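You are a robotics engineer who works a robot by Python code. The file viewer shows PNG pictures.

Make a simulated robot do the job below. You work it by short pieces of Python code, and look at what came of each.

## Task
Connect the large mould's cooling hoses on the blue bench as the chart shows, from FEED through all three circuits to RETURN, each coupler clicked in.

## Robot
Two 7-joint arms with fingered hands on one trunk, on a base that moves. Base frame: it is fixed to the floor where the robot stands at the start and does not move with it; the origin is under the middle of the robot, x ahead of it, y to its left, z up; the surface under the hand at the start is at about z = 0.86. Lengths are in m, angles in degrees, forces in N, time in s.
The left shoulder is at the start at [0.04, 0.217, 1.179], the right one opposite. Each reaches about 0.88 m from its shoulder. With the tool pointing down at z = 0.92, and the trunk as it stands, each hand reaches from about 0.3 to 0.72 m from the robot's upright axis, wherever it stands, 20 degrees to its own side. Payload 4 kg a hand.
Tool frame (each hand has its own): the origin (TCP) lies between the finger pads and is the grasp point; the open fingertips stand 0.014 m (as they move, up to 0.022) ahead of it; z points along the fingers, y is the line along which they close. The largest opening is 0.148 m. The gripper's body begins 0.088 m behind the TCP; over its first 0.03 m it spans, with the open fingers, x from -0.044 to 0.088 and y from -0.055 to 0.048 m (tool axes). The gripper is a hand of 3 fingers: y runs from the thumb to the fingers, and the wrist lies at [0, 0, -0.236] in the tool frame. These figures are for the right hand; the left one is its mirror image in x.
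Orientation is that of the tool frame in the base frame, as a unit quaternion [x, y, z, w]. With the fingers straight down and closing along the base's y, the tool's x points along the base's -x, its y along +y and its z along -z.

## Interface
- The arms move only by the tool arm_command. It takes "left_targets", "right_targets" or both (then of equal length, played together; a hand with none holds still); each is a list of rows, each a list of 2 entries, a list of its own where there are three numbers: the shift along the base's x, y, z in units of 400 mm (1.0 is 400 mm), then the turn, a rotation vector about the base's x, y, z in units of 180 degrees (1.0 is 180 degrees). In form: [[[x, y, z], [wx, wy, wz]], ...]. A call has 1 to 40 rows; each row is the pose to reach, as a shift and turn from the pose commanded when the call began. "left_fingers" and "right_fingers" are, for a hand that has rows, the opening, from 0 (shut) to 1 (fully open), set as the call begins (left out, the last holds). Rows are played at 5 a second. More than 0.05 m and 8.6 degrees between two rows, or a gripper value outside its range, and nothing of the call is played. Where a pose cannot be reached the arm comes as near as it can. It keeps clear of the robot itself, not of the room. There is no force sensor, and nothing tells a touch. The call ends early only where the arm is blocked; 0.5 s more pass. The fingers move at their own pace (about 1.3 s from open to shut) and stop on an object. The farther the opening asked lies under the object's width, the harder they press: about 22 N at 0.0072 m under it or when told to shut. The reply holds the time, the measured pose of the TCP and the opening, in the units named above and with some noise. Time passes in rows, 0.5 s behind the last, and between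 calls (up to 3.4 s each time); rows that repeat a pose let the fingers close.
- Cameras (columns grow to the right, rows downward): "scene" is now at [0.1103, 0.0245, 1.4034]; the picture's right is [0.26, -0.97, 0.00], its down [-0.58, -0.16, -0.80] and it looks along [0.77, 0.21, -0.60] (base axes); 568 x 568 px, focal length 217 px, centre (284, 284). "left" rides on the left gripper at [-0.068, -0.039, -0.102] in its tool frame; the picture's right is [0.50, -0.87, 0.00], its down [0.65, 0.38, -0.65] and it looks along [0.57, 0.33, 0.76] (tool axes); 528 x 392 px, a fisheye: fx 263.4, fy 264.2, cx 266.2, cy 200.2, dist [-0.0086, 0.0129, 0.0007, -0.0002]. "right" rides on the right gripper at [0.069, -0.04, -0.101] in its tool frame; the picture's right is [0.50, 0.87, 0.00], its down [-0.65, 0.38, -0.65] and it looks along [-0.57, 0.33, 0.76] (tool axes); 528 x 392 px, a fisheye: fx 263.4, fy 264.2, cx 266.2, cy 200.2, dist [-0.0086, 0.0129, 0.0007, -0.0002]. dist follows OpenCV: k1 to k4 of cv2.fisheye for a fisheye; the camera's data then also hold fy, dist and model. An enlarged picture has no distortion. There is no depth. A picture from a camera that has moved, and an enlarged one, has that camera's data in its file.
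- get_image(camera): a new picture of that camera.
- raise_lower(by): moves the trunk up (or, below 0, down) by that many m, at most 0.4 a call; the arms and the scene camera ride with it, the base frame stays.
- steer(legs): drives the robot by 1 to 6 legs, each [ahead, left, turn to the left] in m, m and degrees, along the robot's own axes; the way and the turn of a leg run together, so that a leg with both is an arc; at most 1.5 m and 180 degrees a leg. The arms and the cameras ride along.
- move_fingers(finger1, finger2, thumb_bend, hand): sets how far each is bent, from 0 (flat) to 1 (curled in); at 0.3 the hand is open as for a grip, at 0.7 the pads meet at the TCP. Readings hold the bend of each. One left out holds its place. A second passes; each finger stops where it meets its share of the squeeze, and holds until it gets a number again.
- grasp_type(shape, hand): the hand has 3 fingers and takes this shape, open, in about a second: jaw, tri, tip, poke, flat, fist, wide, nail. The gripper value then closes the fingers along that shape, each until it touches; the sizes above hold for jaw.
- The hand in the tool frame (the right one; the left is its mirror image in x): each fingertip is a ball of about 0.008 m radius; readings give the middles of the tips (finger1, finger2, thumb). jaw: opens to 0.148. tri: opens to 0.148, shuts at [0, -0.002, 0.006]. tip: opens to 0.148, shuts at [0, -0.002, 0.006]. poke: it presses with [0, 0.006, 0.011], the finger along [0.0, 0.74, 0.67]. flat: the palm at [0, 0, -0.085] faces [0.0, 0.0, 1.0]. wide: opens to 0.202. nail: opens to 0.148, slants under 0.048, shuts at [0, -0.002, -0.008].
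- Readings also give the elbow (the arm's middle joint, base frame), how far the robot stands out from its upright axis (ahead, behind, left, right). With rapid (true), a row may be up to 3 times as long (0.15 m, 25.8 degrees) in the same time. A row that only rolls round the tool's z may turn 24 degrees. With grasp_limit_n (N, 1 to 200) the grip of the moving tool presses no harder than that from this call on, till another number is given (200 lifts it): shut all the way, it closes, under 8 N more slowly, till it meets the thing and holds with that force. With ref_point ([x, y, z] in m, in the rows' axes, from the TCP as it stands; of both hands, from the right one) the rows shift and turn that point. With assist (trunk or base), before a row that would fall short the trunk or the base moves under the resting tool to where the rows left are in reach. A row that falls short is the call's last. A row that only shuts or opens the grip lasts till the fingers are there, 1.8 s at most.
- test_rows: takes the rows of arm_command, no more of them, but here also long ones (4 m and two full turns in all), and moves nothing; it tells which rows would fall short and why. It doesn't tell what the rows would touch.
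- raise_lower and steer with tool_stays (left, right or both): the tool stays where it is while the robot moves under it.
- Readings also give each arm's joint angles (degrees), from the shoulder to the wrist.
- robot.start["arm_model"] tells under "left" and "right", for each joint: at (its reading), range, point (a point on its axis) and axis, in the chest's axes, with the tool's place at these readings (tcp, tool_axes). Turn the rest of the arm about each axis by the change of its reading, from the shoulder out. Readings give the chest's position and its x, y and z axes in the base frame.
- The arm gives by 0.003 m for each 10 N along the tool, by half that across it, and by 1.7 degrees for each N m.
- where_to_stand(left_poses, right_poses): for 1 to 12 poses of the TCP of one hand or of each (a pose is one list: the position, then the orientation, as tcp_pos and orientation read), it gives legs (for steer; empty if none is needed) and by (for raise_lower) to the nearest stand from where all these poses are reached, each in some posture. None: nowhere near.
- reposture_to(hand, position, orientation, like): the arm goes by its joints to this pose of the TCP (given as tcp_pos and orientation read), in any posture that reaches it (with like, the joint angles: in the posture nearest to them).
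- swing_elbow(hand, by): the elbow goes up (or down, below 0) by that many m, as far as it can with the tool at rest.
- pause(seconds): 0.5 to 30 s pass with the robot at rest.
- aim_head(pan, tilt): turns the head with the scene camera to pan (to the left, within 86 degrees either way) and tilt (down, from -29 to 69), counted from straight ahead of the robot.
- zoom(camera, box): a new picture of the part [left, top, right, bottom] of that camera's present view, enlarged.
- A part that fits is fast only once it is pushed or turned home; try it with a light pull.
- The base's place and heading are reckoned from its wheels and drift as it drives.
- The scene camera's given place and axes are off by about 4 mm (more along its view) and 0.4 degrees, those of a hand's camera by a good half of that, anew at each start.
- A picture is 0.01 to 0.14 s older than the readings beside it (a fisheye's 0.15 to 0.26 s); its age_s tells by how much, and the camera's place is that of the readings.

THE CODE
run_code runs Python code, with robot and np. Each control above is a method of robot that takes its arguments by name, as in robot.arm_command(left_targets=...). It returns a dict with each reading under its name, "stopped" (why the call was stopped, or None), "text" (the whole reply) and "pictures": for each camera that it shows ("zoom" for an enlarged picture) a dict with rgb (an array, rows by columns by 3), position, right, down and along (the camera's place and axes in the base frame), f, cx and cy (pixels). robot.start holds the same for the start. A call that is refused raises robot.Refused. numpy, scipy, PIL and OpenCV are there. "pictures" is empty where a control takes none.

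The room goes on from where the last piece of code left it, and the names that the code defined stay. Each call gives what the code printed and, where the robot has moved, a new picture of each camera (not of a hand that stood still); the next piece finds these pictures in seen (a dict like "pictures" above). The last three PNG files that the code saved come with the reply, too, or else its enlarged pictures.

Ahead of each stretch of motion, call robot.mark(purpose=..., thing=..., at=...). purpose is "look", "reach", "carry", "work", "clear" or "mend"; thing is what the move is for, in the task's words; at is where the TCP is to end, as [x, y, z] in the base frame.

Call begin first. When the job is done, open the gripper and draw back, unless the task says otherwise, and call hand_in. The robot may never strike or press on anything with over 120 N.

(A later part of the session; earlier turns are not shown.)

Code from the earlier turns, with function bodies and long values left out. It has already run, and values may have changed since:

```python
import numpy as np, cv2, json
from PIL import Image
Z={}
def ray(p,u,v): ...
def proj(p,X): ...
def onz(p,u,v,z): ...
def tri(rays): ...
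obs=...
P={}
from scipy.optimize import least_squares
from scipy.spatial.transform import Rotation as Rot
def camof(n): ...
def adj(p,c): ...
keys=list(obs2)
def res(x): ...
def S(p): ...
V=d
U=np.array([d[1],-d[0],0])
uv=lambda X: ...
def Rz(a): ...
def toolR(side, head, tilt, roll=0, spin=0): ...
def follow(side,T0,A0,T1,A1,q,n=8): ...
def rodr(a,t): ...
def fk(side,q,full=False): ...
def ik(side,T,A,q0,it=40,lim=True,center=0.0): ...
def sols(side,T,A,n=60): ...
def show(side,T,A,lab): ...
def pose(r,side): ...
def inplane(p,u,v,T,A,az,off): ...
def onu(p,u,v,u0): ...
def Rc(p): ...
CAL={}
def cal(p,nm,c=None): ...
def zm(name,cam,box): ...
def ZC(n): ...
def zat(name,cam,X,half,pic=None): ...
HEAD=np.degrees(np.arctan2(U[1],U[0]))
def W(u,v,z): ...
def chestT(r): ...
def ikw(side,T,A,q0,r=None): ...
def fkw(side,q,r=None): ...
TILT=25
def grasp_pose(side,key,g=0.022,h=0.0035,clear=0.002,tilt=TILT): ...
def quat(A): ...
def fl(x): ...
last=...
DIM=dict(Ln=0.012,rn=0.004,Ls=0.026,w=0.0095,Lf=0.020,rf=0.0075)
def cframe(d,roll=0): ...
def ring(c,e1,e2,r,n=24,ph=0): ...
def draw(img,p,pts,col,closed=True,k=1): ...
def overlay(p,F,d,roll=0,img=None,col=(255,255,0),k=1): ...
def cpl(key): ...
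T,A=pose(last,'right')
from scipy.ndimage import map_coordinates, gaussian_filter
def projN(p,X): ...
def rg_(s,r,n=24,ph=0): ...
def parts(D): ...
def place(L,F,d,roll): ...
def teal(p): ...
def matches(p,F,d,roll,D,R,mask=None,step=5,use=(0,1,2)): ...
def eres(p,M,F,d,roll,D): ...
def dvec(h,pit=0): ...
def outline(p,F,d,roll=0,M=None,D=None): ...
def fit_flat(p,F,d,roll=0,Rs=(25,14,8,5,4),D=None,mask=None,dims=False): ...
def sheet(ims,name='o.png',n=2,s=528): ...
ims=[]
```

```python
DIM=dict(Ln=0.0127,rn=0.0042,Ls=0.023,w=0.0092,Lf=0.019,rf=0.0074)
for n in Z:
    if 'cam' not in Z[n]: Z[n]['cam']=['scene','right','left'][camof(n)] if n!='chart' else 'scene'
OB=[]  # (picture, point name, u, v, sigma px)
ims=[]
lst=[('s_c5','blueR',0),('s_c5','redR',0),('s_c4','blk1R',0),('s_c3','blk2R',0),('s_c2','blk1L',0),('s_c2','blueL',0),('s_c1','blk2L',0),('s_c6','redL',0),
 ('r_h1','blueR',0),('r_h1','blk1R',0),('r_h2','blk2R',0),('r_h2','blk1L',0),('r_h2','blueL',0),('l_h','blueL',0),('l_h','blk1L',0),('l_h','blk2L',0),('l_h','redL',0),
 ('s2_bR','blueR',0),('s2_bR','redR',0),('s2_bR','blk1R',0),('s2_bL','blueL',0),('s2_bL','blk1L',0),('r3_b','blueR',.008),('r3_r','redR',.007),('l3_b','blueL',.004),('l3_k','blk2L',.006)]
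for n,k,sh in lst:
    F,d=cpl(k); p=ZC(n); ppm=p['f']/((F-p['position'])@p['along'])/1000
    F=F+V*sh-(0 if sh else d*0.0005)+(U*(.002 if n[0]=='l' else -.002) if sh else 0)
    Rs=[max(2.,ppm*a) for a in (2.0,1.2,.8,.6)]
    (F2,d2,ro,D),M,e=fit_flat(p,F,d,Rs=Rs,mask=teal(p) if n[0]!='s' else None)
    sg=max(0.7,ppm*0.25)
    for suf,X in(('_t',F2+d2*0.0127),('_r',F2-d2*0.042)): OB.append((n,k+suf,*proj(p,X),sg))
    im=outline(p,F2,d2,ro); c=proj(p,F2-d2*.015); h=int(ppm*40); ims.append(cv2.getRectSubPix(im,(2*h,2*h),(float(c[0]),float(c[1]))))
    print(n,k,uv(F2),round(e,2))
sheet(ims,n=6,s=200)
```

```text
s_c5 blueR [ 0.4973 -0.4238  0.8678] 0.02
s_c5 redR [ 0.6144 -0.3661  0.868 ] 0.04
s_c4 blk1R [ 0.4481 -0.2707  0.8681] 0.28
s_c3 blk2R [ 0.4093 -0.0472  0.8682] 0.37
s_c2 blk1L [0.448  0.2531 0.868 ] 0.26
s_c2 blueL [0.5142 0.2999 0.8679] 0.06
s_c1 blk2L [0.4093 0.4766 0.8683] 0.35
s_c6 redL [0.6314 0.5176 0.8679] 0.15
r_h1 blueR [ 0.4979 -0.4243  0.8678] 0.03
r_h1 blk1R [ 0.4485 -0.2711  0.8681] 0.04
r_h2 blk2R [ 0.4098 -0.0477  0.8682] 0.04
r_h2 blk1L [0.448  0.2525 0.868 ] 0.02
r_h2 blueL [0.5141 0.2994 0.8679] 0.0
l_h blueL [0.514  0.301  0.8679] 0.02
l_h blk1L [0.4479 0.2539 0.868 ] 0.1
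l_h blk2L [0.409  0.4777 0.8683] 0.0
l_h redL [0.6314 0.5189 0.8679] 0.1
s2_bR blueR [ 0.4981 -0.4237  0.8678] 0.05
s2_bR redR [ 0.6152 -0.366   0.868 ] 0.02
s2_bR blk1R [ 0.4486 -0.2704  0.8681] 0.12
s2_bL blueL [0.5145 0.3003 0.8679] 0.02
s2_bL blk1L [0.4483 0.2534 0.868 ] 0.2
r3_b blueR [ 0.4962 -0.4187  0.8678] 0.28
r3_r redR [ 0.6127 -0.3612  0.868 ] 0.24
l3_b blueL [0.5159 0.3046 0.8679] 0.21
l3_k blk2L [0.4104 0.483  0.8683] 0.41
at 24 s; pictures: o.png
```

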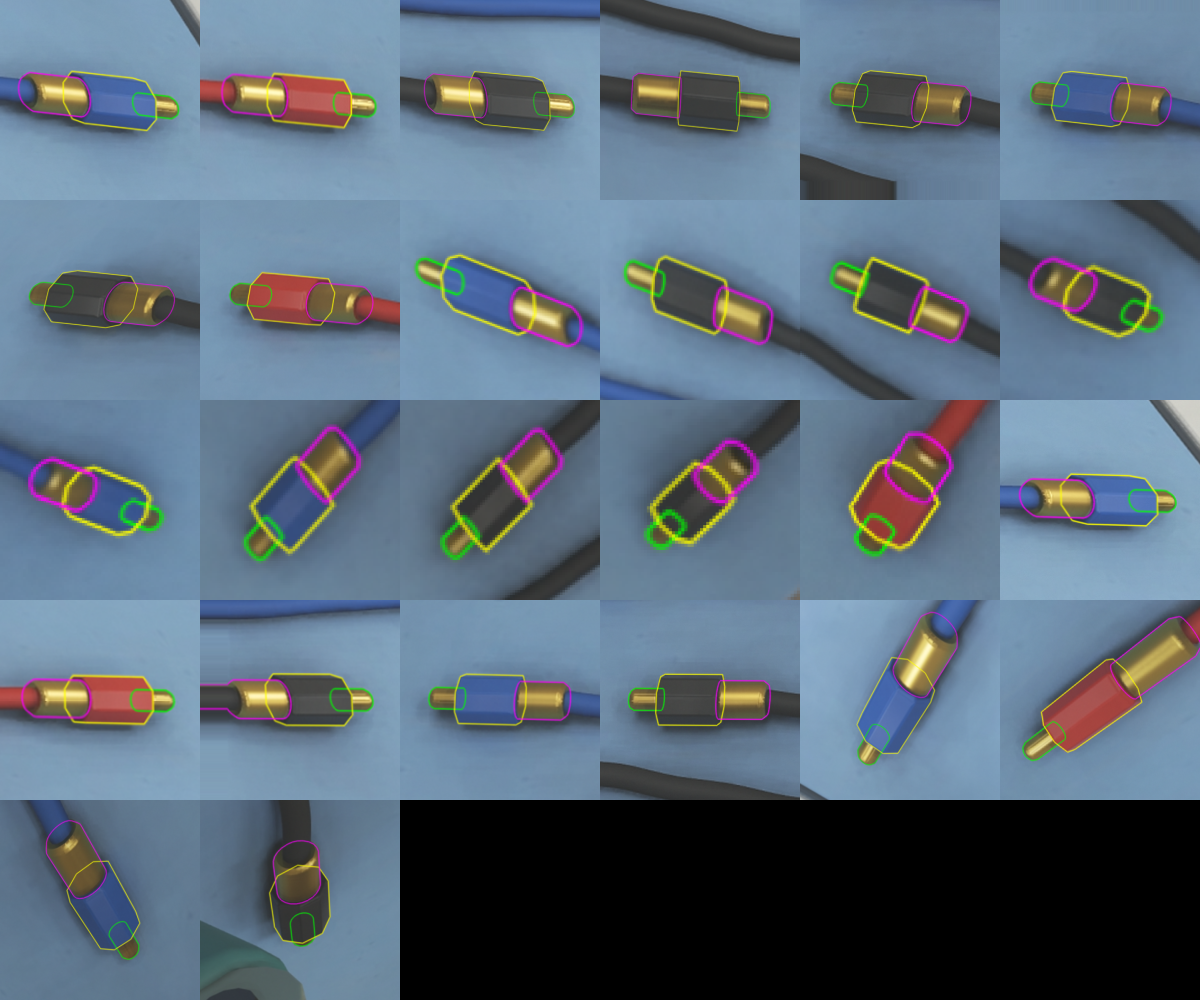

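```python
PORTS=keys[:8]
def holefit(p,u,v,rad):
    # centre of the dark hole disc near (u,v)
    im=p['rgb'].astype(float); h=int(rad*2.2)+2; x0,y0=int(max(0,u-h)),int(max(0,v-h)); sub=im[y0:int(v+h),x0:int(u+h)]
    yel=gaussian_filter((sub[...,0]+sub[...,1])/2-sub[...,2],0.7)
    c=yel[int(v)-y0,int(u)-x0]; thr=(c+np.percentile(yel,75))/2
    n,lab=cv2.connectedComponents((yel<thr).astype(np.uint8)); m=lab==lab[int(v)-y0,int(u)-x0]
    ys,xs=np.nonzero(m); return x0+xs.mean()+.5,y0+ys.mean()+.5,np.sqrt(m.sum()/np.pi)
PO=[(n,k,u,v) for k in PORTS for n,u,v in obs[k]]+[('l3_p','AOUT',76,221),('l3_p','BOUT',323,286),('l3_p','AIN',475,326)]+[('s2_m',k,u,v) for k,u,v in[('COUT',48,344),('AIN',139,345),('BOUT',231,345.5),('AOUT',322,346),('CIN',413,346.5),('BIN',504,347)]]
for n,k,u,v in PO:
    p=ZC(n); ppm=p['f']/((P[k]-p['position'])@p['along'])/1000
    a,b,rr=holefit(p,u,v,ppm*5); ok=np.hypot(a-u,b-v)<3
    print(n,k,round(a-u,1),round(b-v,1),round(rr/ppm,1),end=' | ')
    OB.append((n,k,*((a,b) if ok else (u,v)),max(.6,ppm*.2)))
CK=['blueR','blueL','blk1R','blk1L','blk2R','blk2L','redR','redL']
def first(n): return n in('r_m','r_w','r_h1','r_h2','l_h','s_mL','s_mR','s_w') or n.startswith('s_c')
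def bundle(OB,show=True):
    pics=sorted({o[0] for o in OB}); grp={n:(Z[n]['cam'],tuple(np.round(Z[n]['position'],2))) for n in pics}; G=sorted(set(grp.values()))
    x0=np.r_[np.concatenate([CAL[c] for c in('scene','right','left')]),np.zeros(3),np.zeros(6*len(G)),0.868,0.9163,0.7595,np.radians(HEAD),[P[k]@V for k in PORTS],0.0,
             np.concatenate([np.r_[cpl(k)[0][:2],np.arctan2(cpl(k)[1][1],cpl(k)[1][0])] for k in CK])]
    def un(x):
        c=dict(zip(('scene','right','left'),x[:18].reshape(3,6))); bm=x[18:21]; i=21+6*len(G); g=x[21:i].reshape(-1,6); zc,zp,up,hd=x[i:i+4]; vs=x[i+4:i+12]; du=x[i+12]; cs=x[i+13:].reshape(-1,3)
        U_=np.array([np.cos(hd),np.sin(hd),0]); V_=np.array([-np.sin(hd),np.cos(hd),0]); X={}
        for j,k in enumerate(PORTS): X[k]=(up+(du if j>5 else 0))*U_+vs[j]*V_+[0,0,zp]
        for k,cc in zip(CK,cs):
            F=np.r_[cc[:2],zc]; d=np.array([np.cos(cc[2]),np.sin(cc[2]),0]); X[k+'_t']=F+d*.0127; X[k+'_r']=F-d*.042
        return c,bm,g,X,hd,du
    def res(x):
        c,bm,g,X,hd,du=un(x); pc={}
        for n in pics:
            p=cal(Z[n],Z[n]['cam'],c[Z[n]['cam']]+g[G.index(grp[n])]); pc[n]=p
        Rb=Rz(np.degrees(bm[2])); r=[]
        for n,k,u,v,sg in OB:
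            Xk=Rb@X[k]+[bm[0],bm[1],0] if first(n) else X[k]
            r+=list((proj(pc[n],Xk)-[u,v])/sg)
        for nm,(sp,sa) in zip(('scene','right','left'),[(.003,.005),(.0018,.003),(.0018,.003)]): r+=list(c[nm][:3]/sp)+list(c[nm][3:]/sa)
        r+=list(bm/[.003,.003,.005])+list((g/([.0005]*3+[.001]*3)).ravel())+[du/.001]
        return np.array(r)
    s=least_squares(res,x0,loss='soft_l1',x_scale=1e-3); c,bm,g,X,hd,du=un(s.x)
    if show:
        print('\ncost',s.cost,len(s.fun)); [print(k,v[:3]*1000,np.degrees(v[3:])) for k,v in c.items()]; print('base',bm,'head',np.degrees(hd),du)
        for a,b in zip(G,g): print(a,b[:3]*1000,np.degrees(b[3:]))
        for k in X: print(k,uv(X[k]))
    return c,X,hd
c1,X1,hd1=bundle(OB)
```

```text
s_mL COUT -0.1 -0.2 5.0 | r_m COUT 0.4 -0.3 4.3 | s_mL AIN 0.7 0.1 5.0 | r_m AIN 1.1 0.0 4.4 | s_mL BOUT 0.3 0.3 5.0 | r_m BOUT 2.0 0.8 4.4 | s_mR AOUT 0.8 0.5 5.1 | r_m AOUT 1.8 1.0 4.5 | s_mR CIN 0.5 0.5 5.1 | r_m CIN 0.4 0.6 4.5 | s_mR BIN 0.4 0.4 5.1 | r_m BIN 0.7 0.2 4.5 | s_w FEED 0.2 0.0 5.1 | r_w FEED 1.2 0.2 4.8 | s_w RETURN 0.5 0.1 5.1 | r_w RETURN 0.6 0.3 4.8 | l3_p AOUT 0.6 1.3 7.1 | l3_p BOUT 0.3 0.3 6.3 | l3_p AIN 0.7 -0.2 5.6 | s2_m COUT 0.6 0.9 5.0 | s2_m AIN 0.7 0.2 5.0 | s2_m BOUT -0.1 0.3 5.0 | s2_m AOUT 0.1 0.2 5.0 | s2_m CIN 0.2 0.4 5.0 | s2_m BIN 0.2 0.4 5.1 | 
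cost 10.01183147874779 212
scene [-4.2268 -0.2683  4.3868] [-0.0689 -0.0955 -0.3615]
right [-0.189   2.2357  1.6279] [ 0.1533 -0.1183  0.0552]
left [-0.9272 -0.2421 -0.1395] [-0.0581 -0.0642 -0.0939]
base [-0.0003 -0.0009 -0.0001] head 9.296938060889683 -7.632693087633561e-05
('left', (np.float64(0.43), np.float64(0.23), np.float64(1.4))) [-0.0855  0.1164  0.0148] [-0.0158 -0.0221  0.0047]
('left', (np.float64(0.45), np.float64(0.24), np.float64(1.08))) [ 0.0207 -0.1367 -0.0256] [ 0.0092  0.0143 -0.0142]
('right', (np.float64(0.31), np.float64(-0.06), np.float64(1.4))) [ 0.0214 -0.014  -0.0294] [ 0.0157 -0.0035 -0.0029]
('right', (np.float64(0.51), np.float64(-0.2), np.float64(1.08))) [-0.036   0.126   0.1263] [-0.0024 -0.0074  0.0089]
('scene', (np.float64(0.11), np.float64(0.02), np.float64(1.4))) [0.1237 0.0759 0.1288] [ 0.0039  0.0058 -0.0196]
('scene', (np.float64(0.12), np.float64(0.13), np.float64(1.4))) [-0.2029 -0.0836 -0.0563] [-0.0066 -0.0095  0.0097]
COUT [0.7581 0.3655 0.919 ]
AIN [0.7581 0.2994 0.919 ]
BOUT [0.758  0.2333 0.919 ]
AOUT [0.758  0.1672 0.919 ]
CIN [0.758  0.1013 0.919 ]
BIN [0.7579 0.0353 0.919 ]
FEED [ 0.7577 -0.0917  0.919 ]
RETURN [ 0.7577 -0.1676  0.919 ]
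blueR_t [ 0.4986 -0.4334  0.8682]
blueR_r [ 0.5    -0.3788  0.8682]
blueL_t [0.5163 0.3151 0.8682]
blueL_r [0.515  0.2604 0.8682]
blk1R_t [ 0.4499 -0.2807  0.8682]
blk1R_r [ 0.4498 -0.226   0.8682]
blk1L_t [0.4499 0.2682 0.8682]
blk1L_r [0.4498 0.2135 0.8682]
blk2R_t [ 0.4113 -0.0574  0.8682]
blk2R_r [ 0.4112 -0.0027  0.8682]
blk2L_t [0.4112 0.4921 0.8682]
blk2L_r [0.4113 0.4374 0.8682]
redR_t [ 0.6158 -0.376   0.8682]
redR_r [ 0.6168 -0.3213  0.8682]
redL_t [0.6336 0.533  0.8682]
redL_r [0.6325 0.4783 0.8682]
at 24 s; pictures: none, as the robot has not moved
```

```python
CMD={}
for side,key in(('right','blueR'),('left','blueL')):
    T,A=grasp_pose(side,key); CMD[side]=(T-A[:,2]*0.03+[0,0,0.11],A)
CAL.update(c1); HEAD=np.degrees(hd1); U=dvec(HEAD); V=dvec(HEAD+90)
for k in PORTS: P[k]=X1[k]
CP={}
for k in CK:
    d=X1[k+'_t']-X1[k+'_r']; d/=np.linalg.norm(d); CP[k]=(X1[k+'_t']-d*.0127,d)
def grasp_pose(side,key,g=0.0215,h=0.003,clear=0.003,tilt=TILT):
    F,d=CP[key]; A=toolR(side,np.degrees(np.arctan2(d[1],d[0])),tilt); G=F-d*g+[0,0,h]
    return G-A@np.array([0,-0.012-clear,0.006]),A
from scipy.interpolate import PchipInterpolator
def spline(side,wps,n,ease=True):
    # wps: list of (T,A[,s]); smooth path through them, n rows
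    T0,A0=CMD[side]; Ts=[T0]+[w[0] for w in wps]; Ws=[np.zeros(3)]+[Rot.from_matrix(w[1]@A0.T).as_rotvec() for w in wps]
    if all(len(w)>2 for w in wps): s=np.r_[0,[w[2] for w in wps]]
    else:
        s=np.r_[0,np.cumsum([max(np.linalg.norm(Ts[i+1]-Ts[i]),0.3*np.linalg.norm(Ws[i+1]-Ws[i]),1e-4)**.6 for i in range(len(wps))])]
    s=s/s[-1]; f=PchipInterpolator(s,np.c_[Ts,Ws]); t=np.arange(1,n+1)/n
    if ease: t=0.6*t+0.4*(3*t**2-2*t**3)
    Y=f(t); return [(y[:3],Rot.from_rotvec(y[3:]).as_matrix()@A0) for y in Y]
def torows(side,ps):
    T0,A0=CMD[side]; return [[fl((T-T0)/0.4),fl(Rot.from_matrix(A@A0.T).as_rotvec()/np.pi)] for T,A in ps]
def steps(side,ps):
    ps=[CMD[side]]+list(ps)
    return max(np.linalg.norm(b[0]-a[0]) for a,b in zip(ps,ps[1:])),max(np.degrees(Rot.from_matrix(b[1]@a[1].T).magnitude()) for a,b in zip(ps,ps[1:]))
def brief(r):
    print('t',r['time_s'],'stopped',r['stopped'])
    for s in('left','right'):
        T,A=pose(r,s); print(' ',s,'uvz',uv(T),'err mm',(uv(T-CMD[s][0])*1000).round(1),'deg',uv(np.degrees(Rot.from_matrix(A@CMD[s][1].T).as_rotvec())).round(1),'q',r[s+'_joint angles'],'tips',(np.array(r[s+'_fingertips'])*1000).round(1).tolist())
def play(test=False,**kw):
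    global last
    paths={s:kw.pop(s) for s in('left','right') if s in kw}; n=max(len(p) for p in paths.values())
    paths={s:list(p)+[p[-1]]*(n-len(p)) for s,p in paths.items()}
    a={s+'_targets':torows(s,p) for s,p in paths.items()}
    if test:
        print({s:steps(s,p) for s,p in paths.items()}); t=robot.test_rows(**a); print(t['text']); return t
    r=robot.arm_command(**a,**kw); last=r
    for s,p in paths.items(): CMD[s]=p[-1]
    brief(r)
    if r['stopped']: print(r['text'])
    return r
pa={}
for side,key in(('right','blueR'),('left','blueL')):
    T,A=grasp_pose(side,key); pa[side]=spline(side,[(T+[0,0,0.03],A),(T,A)],9)
robot.mark(purpose='reach',thing='blue hose couplers',at=fl(pa['right'][-1][0]))
r=play(**pa)
def look(side,name=None,half=75,pt=(0,-0.011,0.006)):
    T,A=pose(last,side); return zat(name or side[0]+'_cur',side,T+A@np.array(pt),half)
ims=[]
for side,key in(('left','blueL'),('right','blueR')):
    look(side); p=ZC(side[0]+'_cur'); ims.append(outline(p,*CP[key]))
for side,key in(('left','blueL'),('right','blueR')):
    zat('s_'+side,'scene',CP[key][0]-CP[key][1]*.015,24); ims.append(outline(ZC('s_'+side),*CP[key]))
sheet(ims)
```

```text
t 26.0 stopped None
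  left uvz [0.5295 0.2792 0.8784] err mm [-0.8  0.9  1.8] deg [-0.2  0.2  0. ] q [93.2, 20.3, -110.9, 93.9, 122.0, -114.8, 110.7] tips [[-8.2, 4.6, 5.9], [8.1, 5.4, 6.4], [-0.7, -47.2, 5.7]]
  right uvz [ 0.5142 -0.3986  0.877 ] err mm [-0.7 -1.9  0.4] deg [-0.   0.1 -0. ] q [84.1, 60.9, -97.0, 92.3, 102.5, -112.5, 72.0] tips [[8.3, 5.3, 6.4], [-7.9, 5.3, 6.1], [0.3, -47.1, 6.0]]
at 26 s; pictures: scene, right, left, o.png
```

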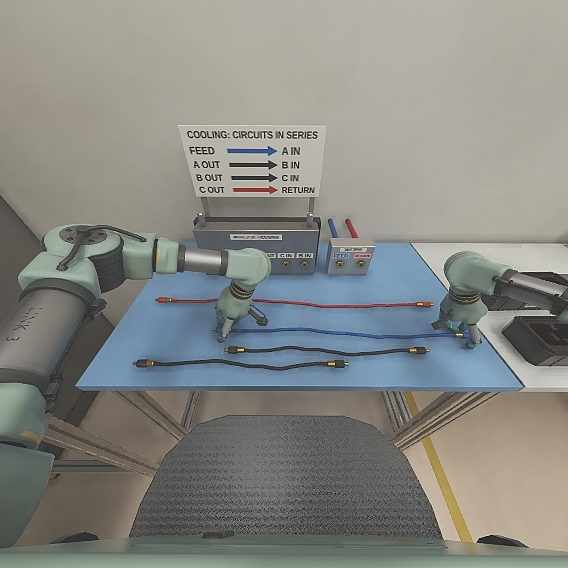

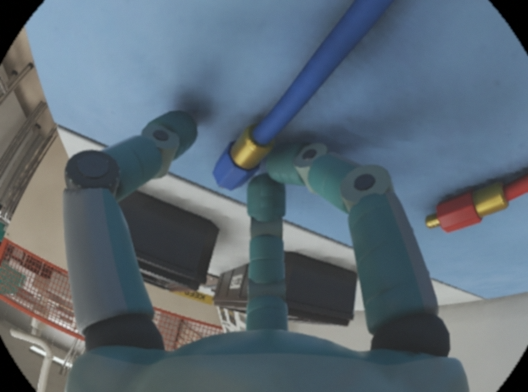

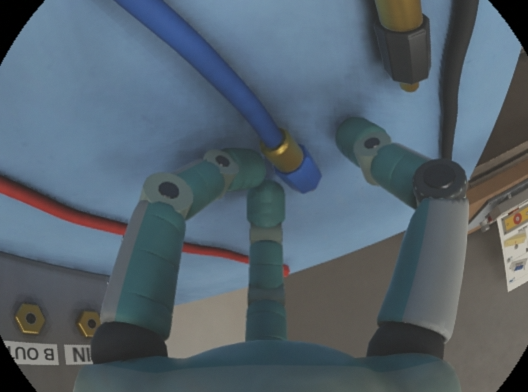

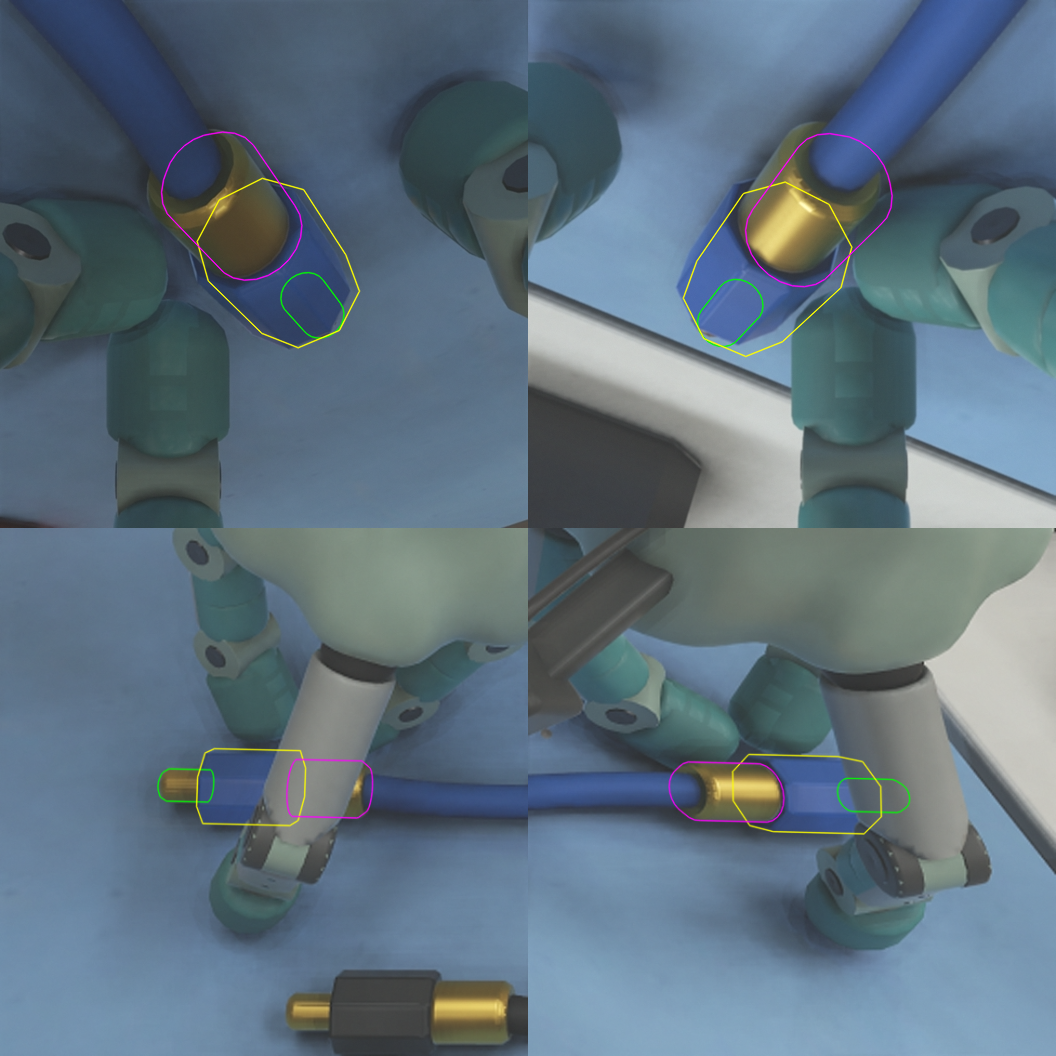

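```python
for i in range(3):
    g=robot.get_image(camera='right'); print({k:v for k,v in g.items() if k in('time_s','right_tcp_pos','right_orientation')},g['pictures']['right']['position'],g['pictures']['right']['along'],g['pictures']['right']['age_s'])
print(g.keys())
NOM={}
for side in('left','right'):
    p=robot.start['pictures'][side]; T,A=pose(robot.start,side); print(side,A.T@(p['position']-T),A.T@Rc(p))
    p=Z[side[0]+'_cur']; T,A=pose(last,side); print(side,A.T@(p['position']-T),A.T@Rc(p))
for side,key in(('left','blueL'),('right','blueR')):
    p=ZC(side[0]+'_cur'); (F2,d2,ro,D),M,e=fit_flat(p,*CP[key],Rs=(20,12,8,5,4),mask=teal(p)); T,A=pose(last,side)
    print(side,uv(F2-CP[key][0])*1000,uv(d2),e,'in tool',A.T@(F2-T)*1000,A.T@d2)
```

```text
{} [ 0.5166 -0.2115  0.9389] [ 0.4375 -0.7799 -0.4477] 0.188
{} [ 0.5166 -0.2115  0.9389] [ 0.4375 -0.7799 -0.4477] 0.188
{} [ 0.5166 -0.2115  0.9389] [ 0.4375 -0.7799 -0.4477] 0.188
dict_keys(['stopped', 'text', 'taken', 'pictures'])
left [-0.069  -0.0388 -0.1011] [[ 0.4986  0.6557  0.567 ]
 [-0.8668  0.3784  0.3247]
 [-0.0016 -0.6533  0.7571]]
left [-0.0702 -0.0381 -0.1013] [[ 0.4994  0.6543  0.5679]
 [-0.8664  0.3768  0.3277]
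 [ 0.0005 -0.6557  0.755 ]]
right [ 0.0681 -0.0391 -0.1012] [[ 0.5    -0.6543 -0.5674]
 [ 0.866   0.3781  0.3271]
 [ 0.0005 -0.6549  0.7557]]
right [ 0.0693 -0.0412 -0.1007] [[ 0.5005 -0.6562 -0.5648]
 [ 0.8657  0.3787  0.3272]
 [-0.0008 -0.6527  0.7576]]
left [ 1.2507 -1.1464  0.    ] [0.0184 0.9998 0.    ] 0.507671525913681 in tool [ 15.7057 -12.8885  18.5775] [ 0.9077 -0.0042  0.4197]
right [-2.4576  1.0294  0.    ] [-0.031  -0.9995  0.    ] 0.5159632902569068 in tool [-15.4519 -16.8413  17.0065] [-0.9059 -0.0061  0.4234]
at 26 s; pictures: none, as the robot has not moved
```

```python
def nomcam(side):
    sg=1 if side=='right' else -1
    al=np.array([-0.566*sg,0.3268,0.7565]); al/=np.linalg.norm(al); ri=np.array([0.5,0.866*sg,0]); ri-=al*(ri@al); ri/=np.linalg.norm(ri)
    return np.array([0.0693*sg,-0.04,-0.1014]),np.c_[ri,np.cross(al,ri),al]
def HC(name,T,A):
    # hand picture placed by the tool pose (T,A) and the calibrated mount
    p=dict(Z[name]); side=p['cam']; o,R=nomcam(side); p['position']=T+A@o; p['right'],p['down'],p['along']=(A@R).T
    return cal(p,side)
pa={'right':[(CMD['right'][0]+V*0.0025-U*0.002,CMD['right'][1])],'left':[(CMD['left'][0]-V*0.001-U*0.0015-[0,0,0.001],CMD['left'][1])]}
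r=play(**pa)
r=robot.move_fingers(thumb_bend=0.72,hand='right'); last=r
r=robot.move_fingers(thumb_bend=0.72,hand='left'); last=r; brief(r); print(r['left_bend'],r['right_bend'])
ims=[]
for side,key in(('left','blueL'),('right','blueR')):
    look(side); p=ZC(side[0]+'_cur'); ims.append(outline(p,*CP[key]))
for side,key in(('left','blueL'),('right','blueR')):
    zat('s_'+side,'scene',CP[key][0]-CP[key][1]*.015,24); ims.append(outline(ZC('s_'+side),*CP[key]))
sheet(ims)
```

```text
t 26.9 stopped None
  left uvz [0.5294 0.2788 0.8784] err mm [0.7 1.5 2.8] deg [-0.1  0.1 -0. ] q [93.2, 20.2, -110.9, 93.9, 121.9, -114.8, 110.9] tips [[-8.2, 4.6, 5.9], [8.1, 5.4, 6.4], [0.1, -45.9, 5.4]]
  right uvz [ 0.5141 -0.3955  0.8774] err mm [ 1.2 -1.3  0.8] deg [-0.   0.1 -0. ] q [84.1, 60.8, -97.1, 93.0, 102.6, -112.7, 72.8] tips [[6.4, 4.4, 5.9], [-8.3, 4.0, 5.8], [0.3, -47.1, 6.0]]
t 29.8 stopped None
  left uvz [0.5287 0.2771 0.8775] err mm [-0.  -0.2  1.9] deg [-0.   0.1  0. ] q [93.3, 20.1, -111.0, 93.9, 122.3, -114.9, 110.8] tips [[-8.3, 9.9, 6.5], [9.1, 11.4, 7.0], [-0.2, -17.4, 8.3]]
  right uvz [ 0.5137 -0.3962  0.879 ] err mm [ 0.9 -2.   2.4] deg [-0.3  0.  -0. ] q [84.2, 60.8, -97.2, 92.8, 102.7, -112.9, 72.9] tips [[7.7, 13.1, 6.1], [-7.8, 12.4, 7.6], [-0.2, -15.3, 6.6]]
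[0.67, 0.67, 0.68] [0.67, 0.67, 0.68]
at 30 s; pictures: scene, right, left, o.png
```

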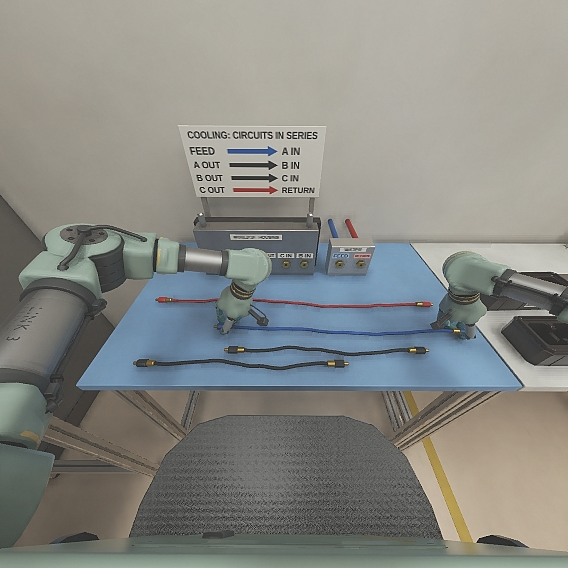

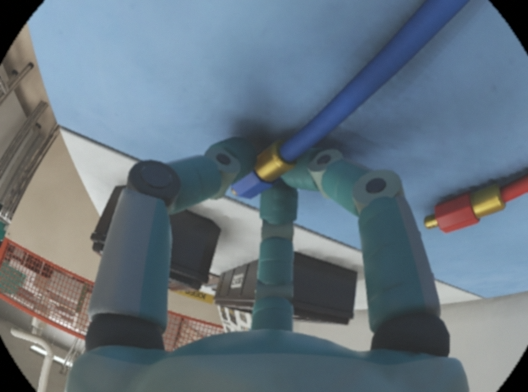

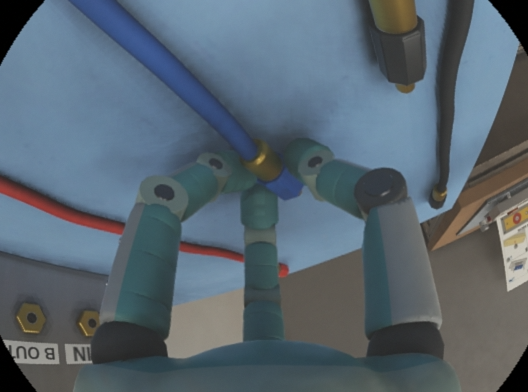

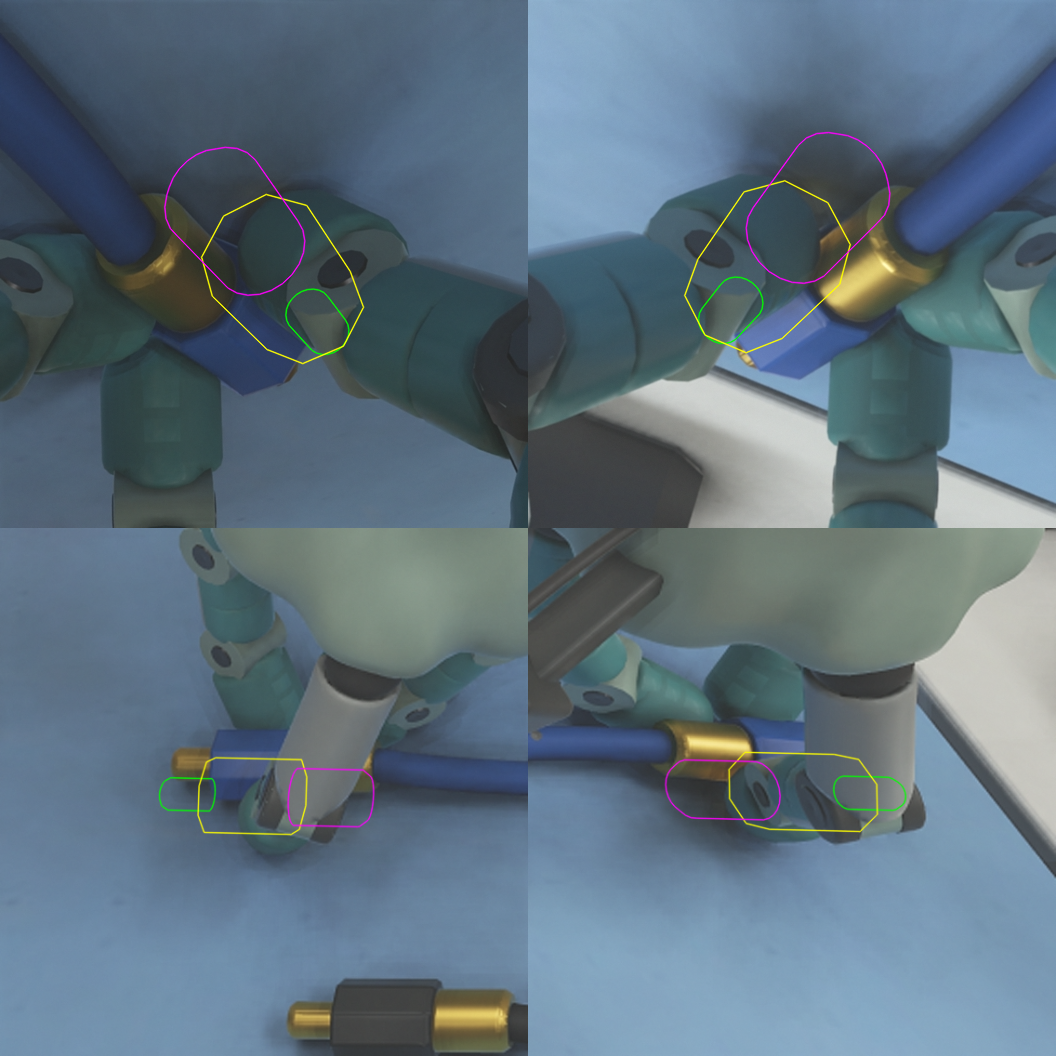

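```python
def fit3(ps,masks,F,d,roll=0,Rs=(2.5,1.5,1,.6,.5),use=(0,1,2),prior=None):
    x=np.r_[F*1000,np.degrees(np.arctan2(d[1],d[0])),np.degrees(np.arcsin(d[2])),roll]; x0=x.copy()
    un=lambda x:(x[:3]/1000,dvec(x[3],x[4]),x[5])
    ppm=[p['f']/((F-p['position'])@p['along'])/1000 for p in ps]
    for R in Rs:
        Ms=[matches(p,*un(x),DIM,max(2.5,R*k),m,use=use) for p,m,k in zip(ps,masks,ppm)]
        def rs(y): return np.concatenate([eres(p,M,*un(y),DIM)/k/.15 for p,M,k in zip(ps,Ms,ppm) if len(M)]+[(y-x0)*(prior if prior is not None else .03)])
        s=least_squares(rs,x,loss='cauchy',f_scale=max(1,R*1.5)); x=s.x
    sd=np.sqrt(np.diag(np.linalg.inv(s.jac.T@s.jac)))
    return un(x),Ms,np.median(np.abs(s.fun))*.15,sd
def tipsdraw(img,p,T,A,tips):
    for t in tips:
        X=T+A@np.array(t); c=proj(p,X); rad=p['f']*.008/((X-p['position'])@p['along']); cv2.circle(img,(int(c[0]),int(c[1])),int(rad),(0,255,255),1,cv2.LINE_AA)
    return img
ims=[];ims2=[]
for side,key,hp,sp in(('left','blueL',[(140,240),(275,362)],[(375,237),(173,234)]),('right','blueR',[(392,232),(230,345)],[(133,211),None])):
    T,A=pose(last,side); p=HC(side[0]+'_cur',T,A); ps=ZC('s_'+side); k=568/528
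    Xr,e=tri([ray(p,*hp[0]),ray(ps,sp[0][0]*k,sp[0][1]*k)]); print(side,'rear',uv(Xr),e)
    d=CP[key][1]; F=Xr+d*.042
    (F2,d2,ro),Ms,e,sd=fit3([p,ps],[teal(p),teal(ps)],F,d)
    print(uv(F2),uv(d2),ro,e,sd,'in tool',A.T@(F2-T)*1000,A.T@d2)
    ims.append(tipsdraw(outline(p,F2,d2,ro,Ms[0]),p,T,A,last[side+'_fingertips'])); ims2.append(tipsdraw(outline(ps,F2,d2,ro,Ms[1]),ps,T,A,last[side+'_fingertips']))
sheet(ims+ims2)
```

```text
left rear [0.5259 0.2609 0.8667] [0.0007297920349966434, 0.0007297920349965877]
[0.5268 0.3028 0.8661] [0.0351 0.9991 0.0224] 11.388498417854683 0.12192185851603293 [0.0615 0.0867 0.0836 0.1312 0.2145 0.9155] in tool [18.3907 -2.4553 21.1521] [0.9157 0.0124 0.4017]
right rear [ 0.5144 -0.3798  0.8699] [0.00020975661664943205, 0.00020975661664930653]
[ 0.512  -0.426   0.8688] [-0.08   -0.9914  0.1033] 2.4228392672544543 0.11029672072958083 [0.1913 0.2707 0.187  0.2691 0.3304 2.741 ] in tool [-22.6303  -0.9841  21.9427] [-0.942  -0.0556  0.3309]
at 30 s; pictures: o.png
```

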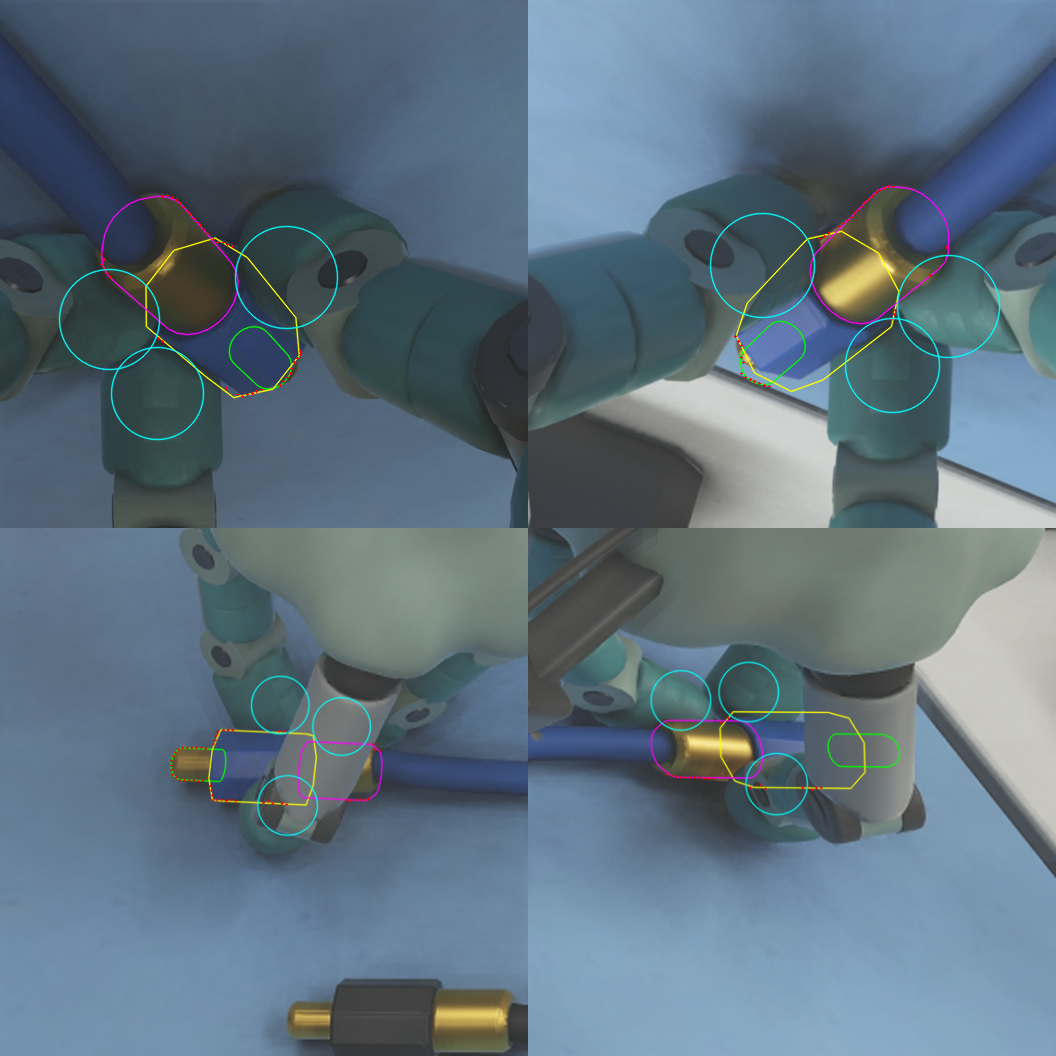

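```python
pa={s:spline(s,[(CMD[s][0]+[0,0,0.065]+V*(0.015 if s=='right' else -0.015),CMD[s][1])],6) for s in('left','right')}
robot.mark(purpose='carry',thing='blue hose',at=fl(P['FEED']-U*0.05))
r=play(**pa)
IH={'left':(np.array([18.4,-2.5,21.1])/1000,np.array([0.9157,0.0124,0.4017])),'right':(np.array([-20,-1,20])/1000,np.array([-0.92,-0.05,0.39]))}
ims=[]
for side in('left','right'):
    look(side,pt=(0,-0.002,0.012)); ims.append(Z[side[0]+'_cur']['rgb'])
for side in('left','right'):
    T,A=pose(last,side); zat('s_'+side,'scene',T+A@np.array([0,0,0.012]),24); ims.append(Z['s_'+side]['rgb'])
sheet(ims)
```

```text
t 31.5 stopped None
  left uvz [0.5289 0.2623 0.9412] err mm [ 0.2 -0.   0.6] deg [-0. -0. -0.] q [101.2, 18.5, -110.7, 94.8, 131.6, -118.2, 112.4] tips [[-8.3, 9.1, 6.8], [8.2, 8.9, 7.2], [0.3, -18.3, 8.6]]
  right uvz [ 0.5141 -0.3793  0.9415] err mm [ 1.3 -0.1 -0.1] deg [ 0.   0.2 -0.1] q [93.4, 60.6, -98.5, 96.6, 113.8, -123.4, 79.4] tips [[8.7, 11.4, 6.9], [-7.7, 12.3, 6.7], [0.2, -13.3, 7.4]]
at 31 s; pictures: scene, right, left, o.png
```

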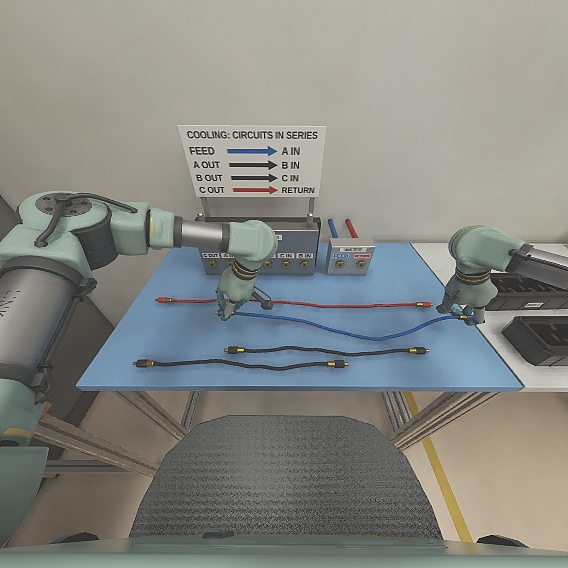

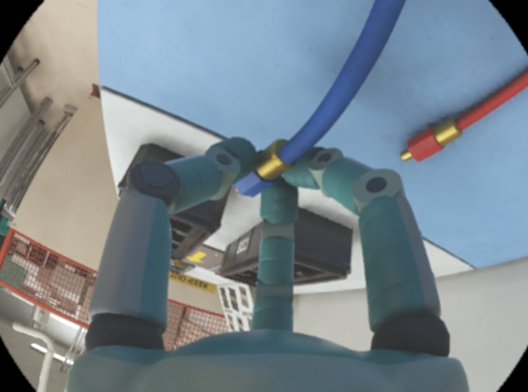

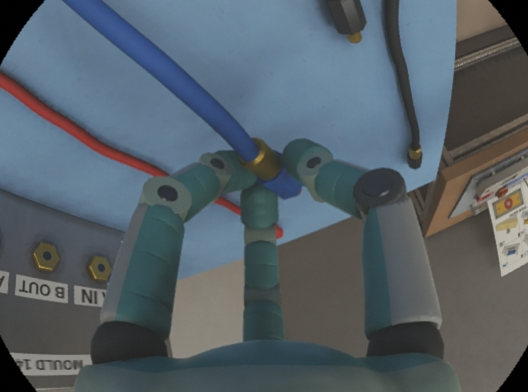

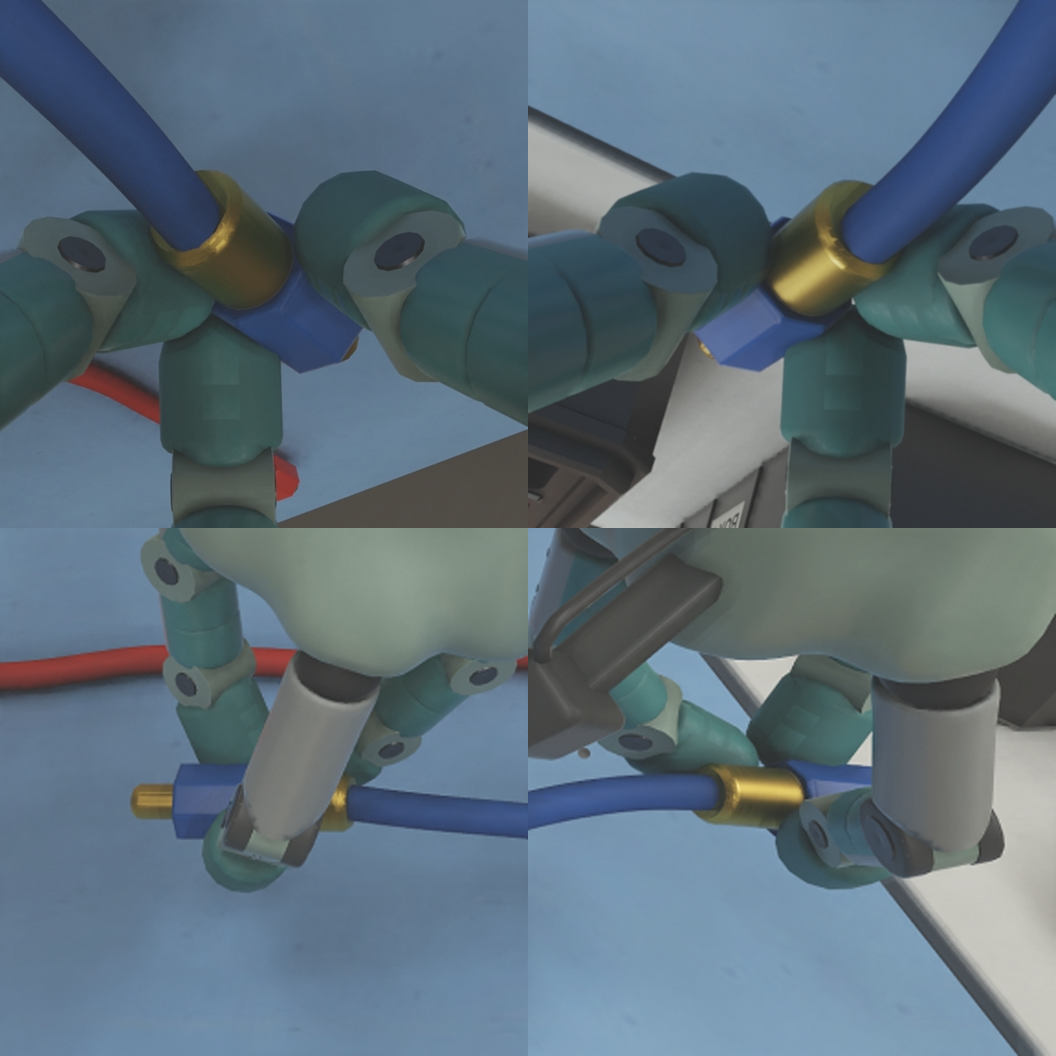

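```python
def teal(p,dil=7,hmax=199):
    hsv=cv2.cvtColor(cv2.GaussianBlur(p['rgb'],(0,0),1.2),cv2.COLOR_RGB2HSV_FULL).astype(float); h=hsv[...,0]*360/256; s=hsv[...,1]/255
    m=((h>110)&(h<hmax)&(s>0.12)).astype(np.uint8)
    m=cv2.morphologyEx(m,cv2.MORPH_OPEN,np.ones((7,7),np.uint8))
    return cv2.dilate(m,np.ones((dil,dil),np.uint8))
def inhand(side,scene=True,Rs=(2.5,1.5,1,.6,.5),upd=True,prior=None):
    T,A=pose(last,side); ps=[HC(side[0]+'_cur',T,A)]+([ZC('s_'+side)] if scene else [])
    f,d=IH[side][:2]; ro=IH[side][2] if len(IH[side])>2 else 0
    (F2,d2,ro),Ms,e,sd=fit3(ps,[teal(p) for p in ps],T+A@f,A@d/np.linalg.norm(d),ro,Rs,prior=prior)
    print(side,'F',uv(F2),'d',uv(d2),'roll',round(ro,1),'e',round(e,2),'sd',sd.round(2),'tool',(A.T@(F2-T)*1000).round(1),(A.T@d2).round(3))
    if upd: IH[side]=(A.T@(F2-T),A.T@d2,ro)
    return [outline(p,F2,d2,ro,M) for p,M in zip(ps,Ms)]
a=inhand('left'); b=inhand('right'); sheet([a[0],b[0],a[1],b[1]])
```

```text
left F [0.527  0.2878 0.9292] d [0.0144 0.9993 0.0347] roll 11.6 e 0.1 sd [0.09 0.08 0.11 0.2  0.26 1.09] tool [18.  -2.5 21.7] [ 0.921 -0.009  0.39 ]
right F [ 0.5114 -0.4044  0.9293] d [-0.0487 -0.9968 -0.0633] roll -12.9 e 0.04 sd [0.16 0.2  0.14 0.26 0.24 0.91] tool [-17.6  -2.   21.6] [-0.878 -0.023  0.479]
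at 31 s; pictures: o.png
```

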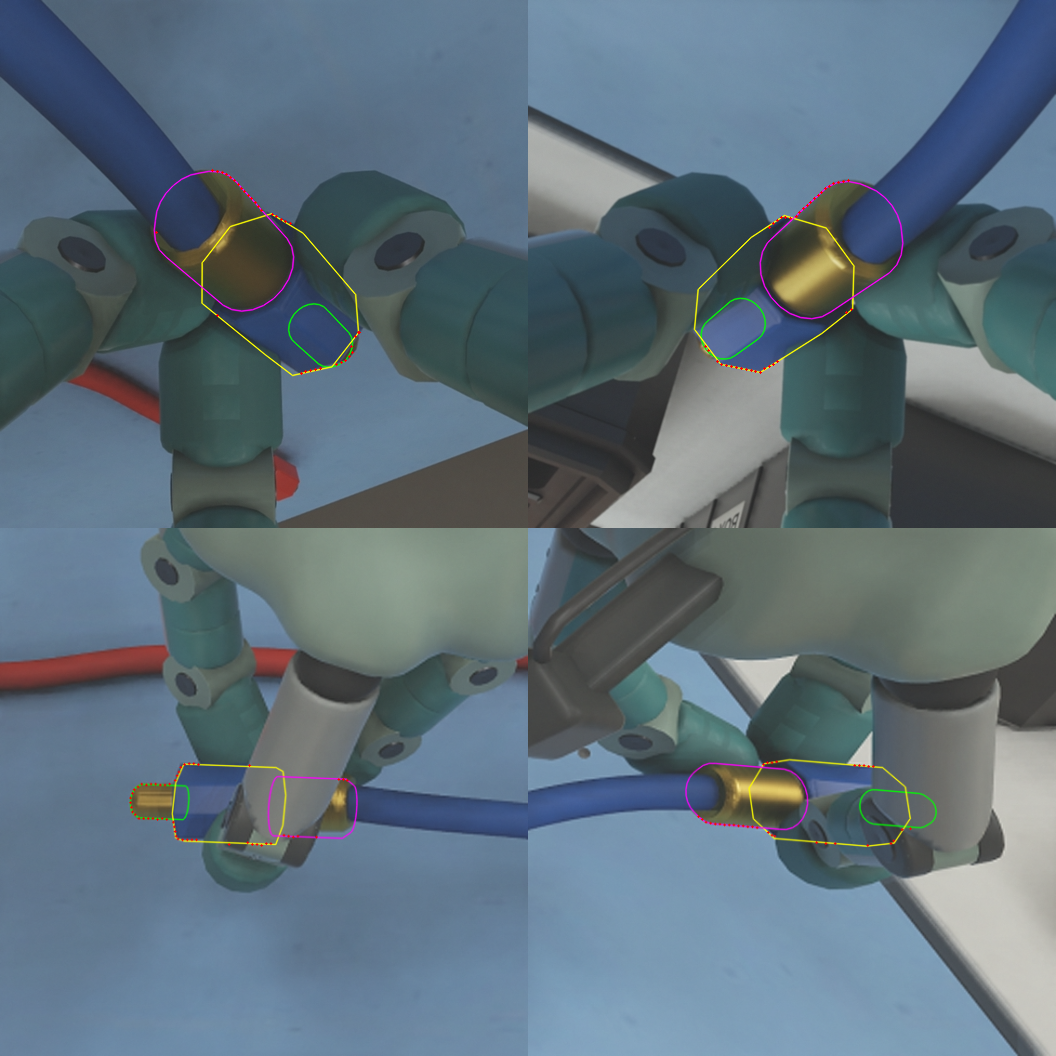

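```python
def align(a,b):
    a=a/np.linalg.norm(a); b=b/np.linalg.norm(b); c=np.cross(a,b); s=np.linalg.norm(c)
    return np.eye(3) if s<1e-9 else rodr(c/s,np.arctan2(s,a@b))
def cpose(side,F,roll=0,d=None):
    f,dt=IH[side][:2]; A0=toolR(side,HEAD,TILT,roll); A=align(A0@dt,U if d is None else d)@A0
    return F-A@f,A
def carry(side,Fend,n=18,roll=0,zmid=0.945,back=0.045):
    T0,A0=CMD[side]; T1,A1=cpose(side,Fend,roll); rv=Rot.from_matrix(A1@A0.T).as_rotvec(); Aat=lambda s:Rot.from_rotvec(rv*s).as_matrix()@A0
    Tb=T1-U*back+[0,0,0.006]; Tm=T0+(Tb-T0)*0.55; Tm[2]=max(zmid,Tm[2])
    return spline(side,[(Tm,Aat(.5),.42),(Tb,Aat(.96),.8),(T1,A1,1.)],n)
GAP=0.0127+0.018
pa={'right':carry('right',P['FEED']-U*GAP),'left':carry('left',P['AIN']-U*GAP)}
t=play(test=True,**pa)
```

```text
{'left': (np.float64(0.011288397978282643), np.float64(8.882280287662942)), 'right': (np.float64(0.031687078012592754), np.float64(9.237531768144507))}
every row is in reach
left fingertips at the last pose, as now bent (base frame): [[0.642, 0.398, 0.922], [0.656, 0.4, 0.929], [0.645, 0.426, 0.924]]
right fingertips at the last pose, as now bent (base frame): [[0.7, 0.036, 0.919], [0.714, 0.038, 0.927], [0.712, 0.011, 0.923]]
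at 31 s; pictures: scene
```

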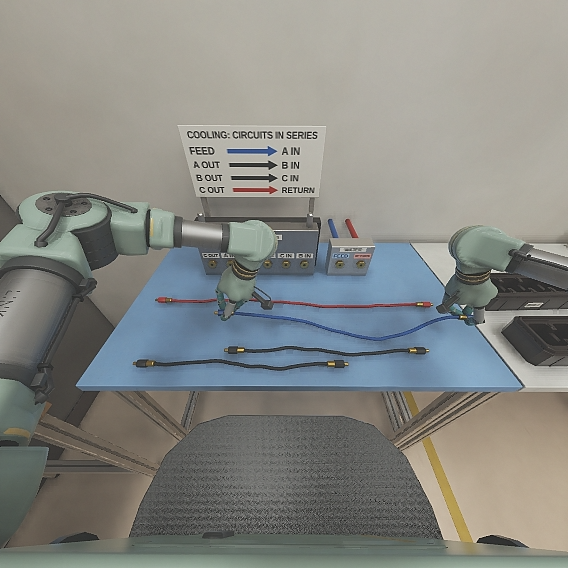

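```python
pa={'right':carry('right',P['FEED']-U*GAP,22),'left':carry('left',P['AIN']-U*GAP,22)}
robot.mark(purpose='carry',thing='blue hose to FEED and A IN',at=fl(pa['right'][-1][0]))
r=play(**pa)
def views(sides=('left','right'),half=24):
    for side in sides:
        T,A=pose(last,side); f,d=IH[side][:2]
        look(side,pt=f-d*0.002,half=80); zat('s_'+side,'scene',T+A@(f+d*0.0),half)
def portdraw(img,p,X):
    draw(img,p,ring(X,V,np.array([0,0,1.]),0.0054),(0,255,255)); return img
views()
a=inhand('left'); b=inhand('right')
for ims,side,k in((a,'left','AIN'),(b,'right','FEED')):
    portdraw(ims[0],HC(side[0]+'_cur',*pose(last,side)),P[k]); portdraw(ims[1],ZC('s_'+side),P[k])
sheet([a[0],b[0],a[1],b[1]])
```

```text
t 37.1 stopped None
  left uvz [0.7019 0.2977 0.9307] err mm [-0.2  0.  -1.2] deg [ 0.3 -0.1  0.2] q [77.8, 29.3, -72.6, 77.8, 90.7, -98.9, -14.2] tips [[-8.3, 9.1, 6.8], [8.2, 8.9, 7.2], [0.3, -18.3, 8.6]]
  right uvz [ 0.7006 -0.0896  0.93  ] err mm [-0.6  0.2  0.5] deg [ 0.1  0.2 -0.1] q [78.8, 33.1, -78.2, 84.6, 84.8, -90.3, -12.6] tips [[10.2, 12.8, 7.1], [-7.7, 12.3, 6.7], [0.2, -13.3, 7.4]]
left F [0.7271 0.3004 0.917 ] d [ 0.9998  0.0136 -0.0133] roll 5.1 e 0.08 sd [0.15 0.1  0.11 0.18 0.19 1.4 ] tool [17.8 -2.8 22.5] [ 0.915 -0.02   0.404]
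right F [ 0.7277 -0.0902  0.9182] d [1.     0.0015 0.0052] roll -15.0 e 0.05 sd [0.2  0.17 0.12 0.27 0.24 1.46] tool [-18.2  -1.2  23.3] [-0.882 -0.02   0.471]
at 37 s; pictures: scene, right, left, o.png
```

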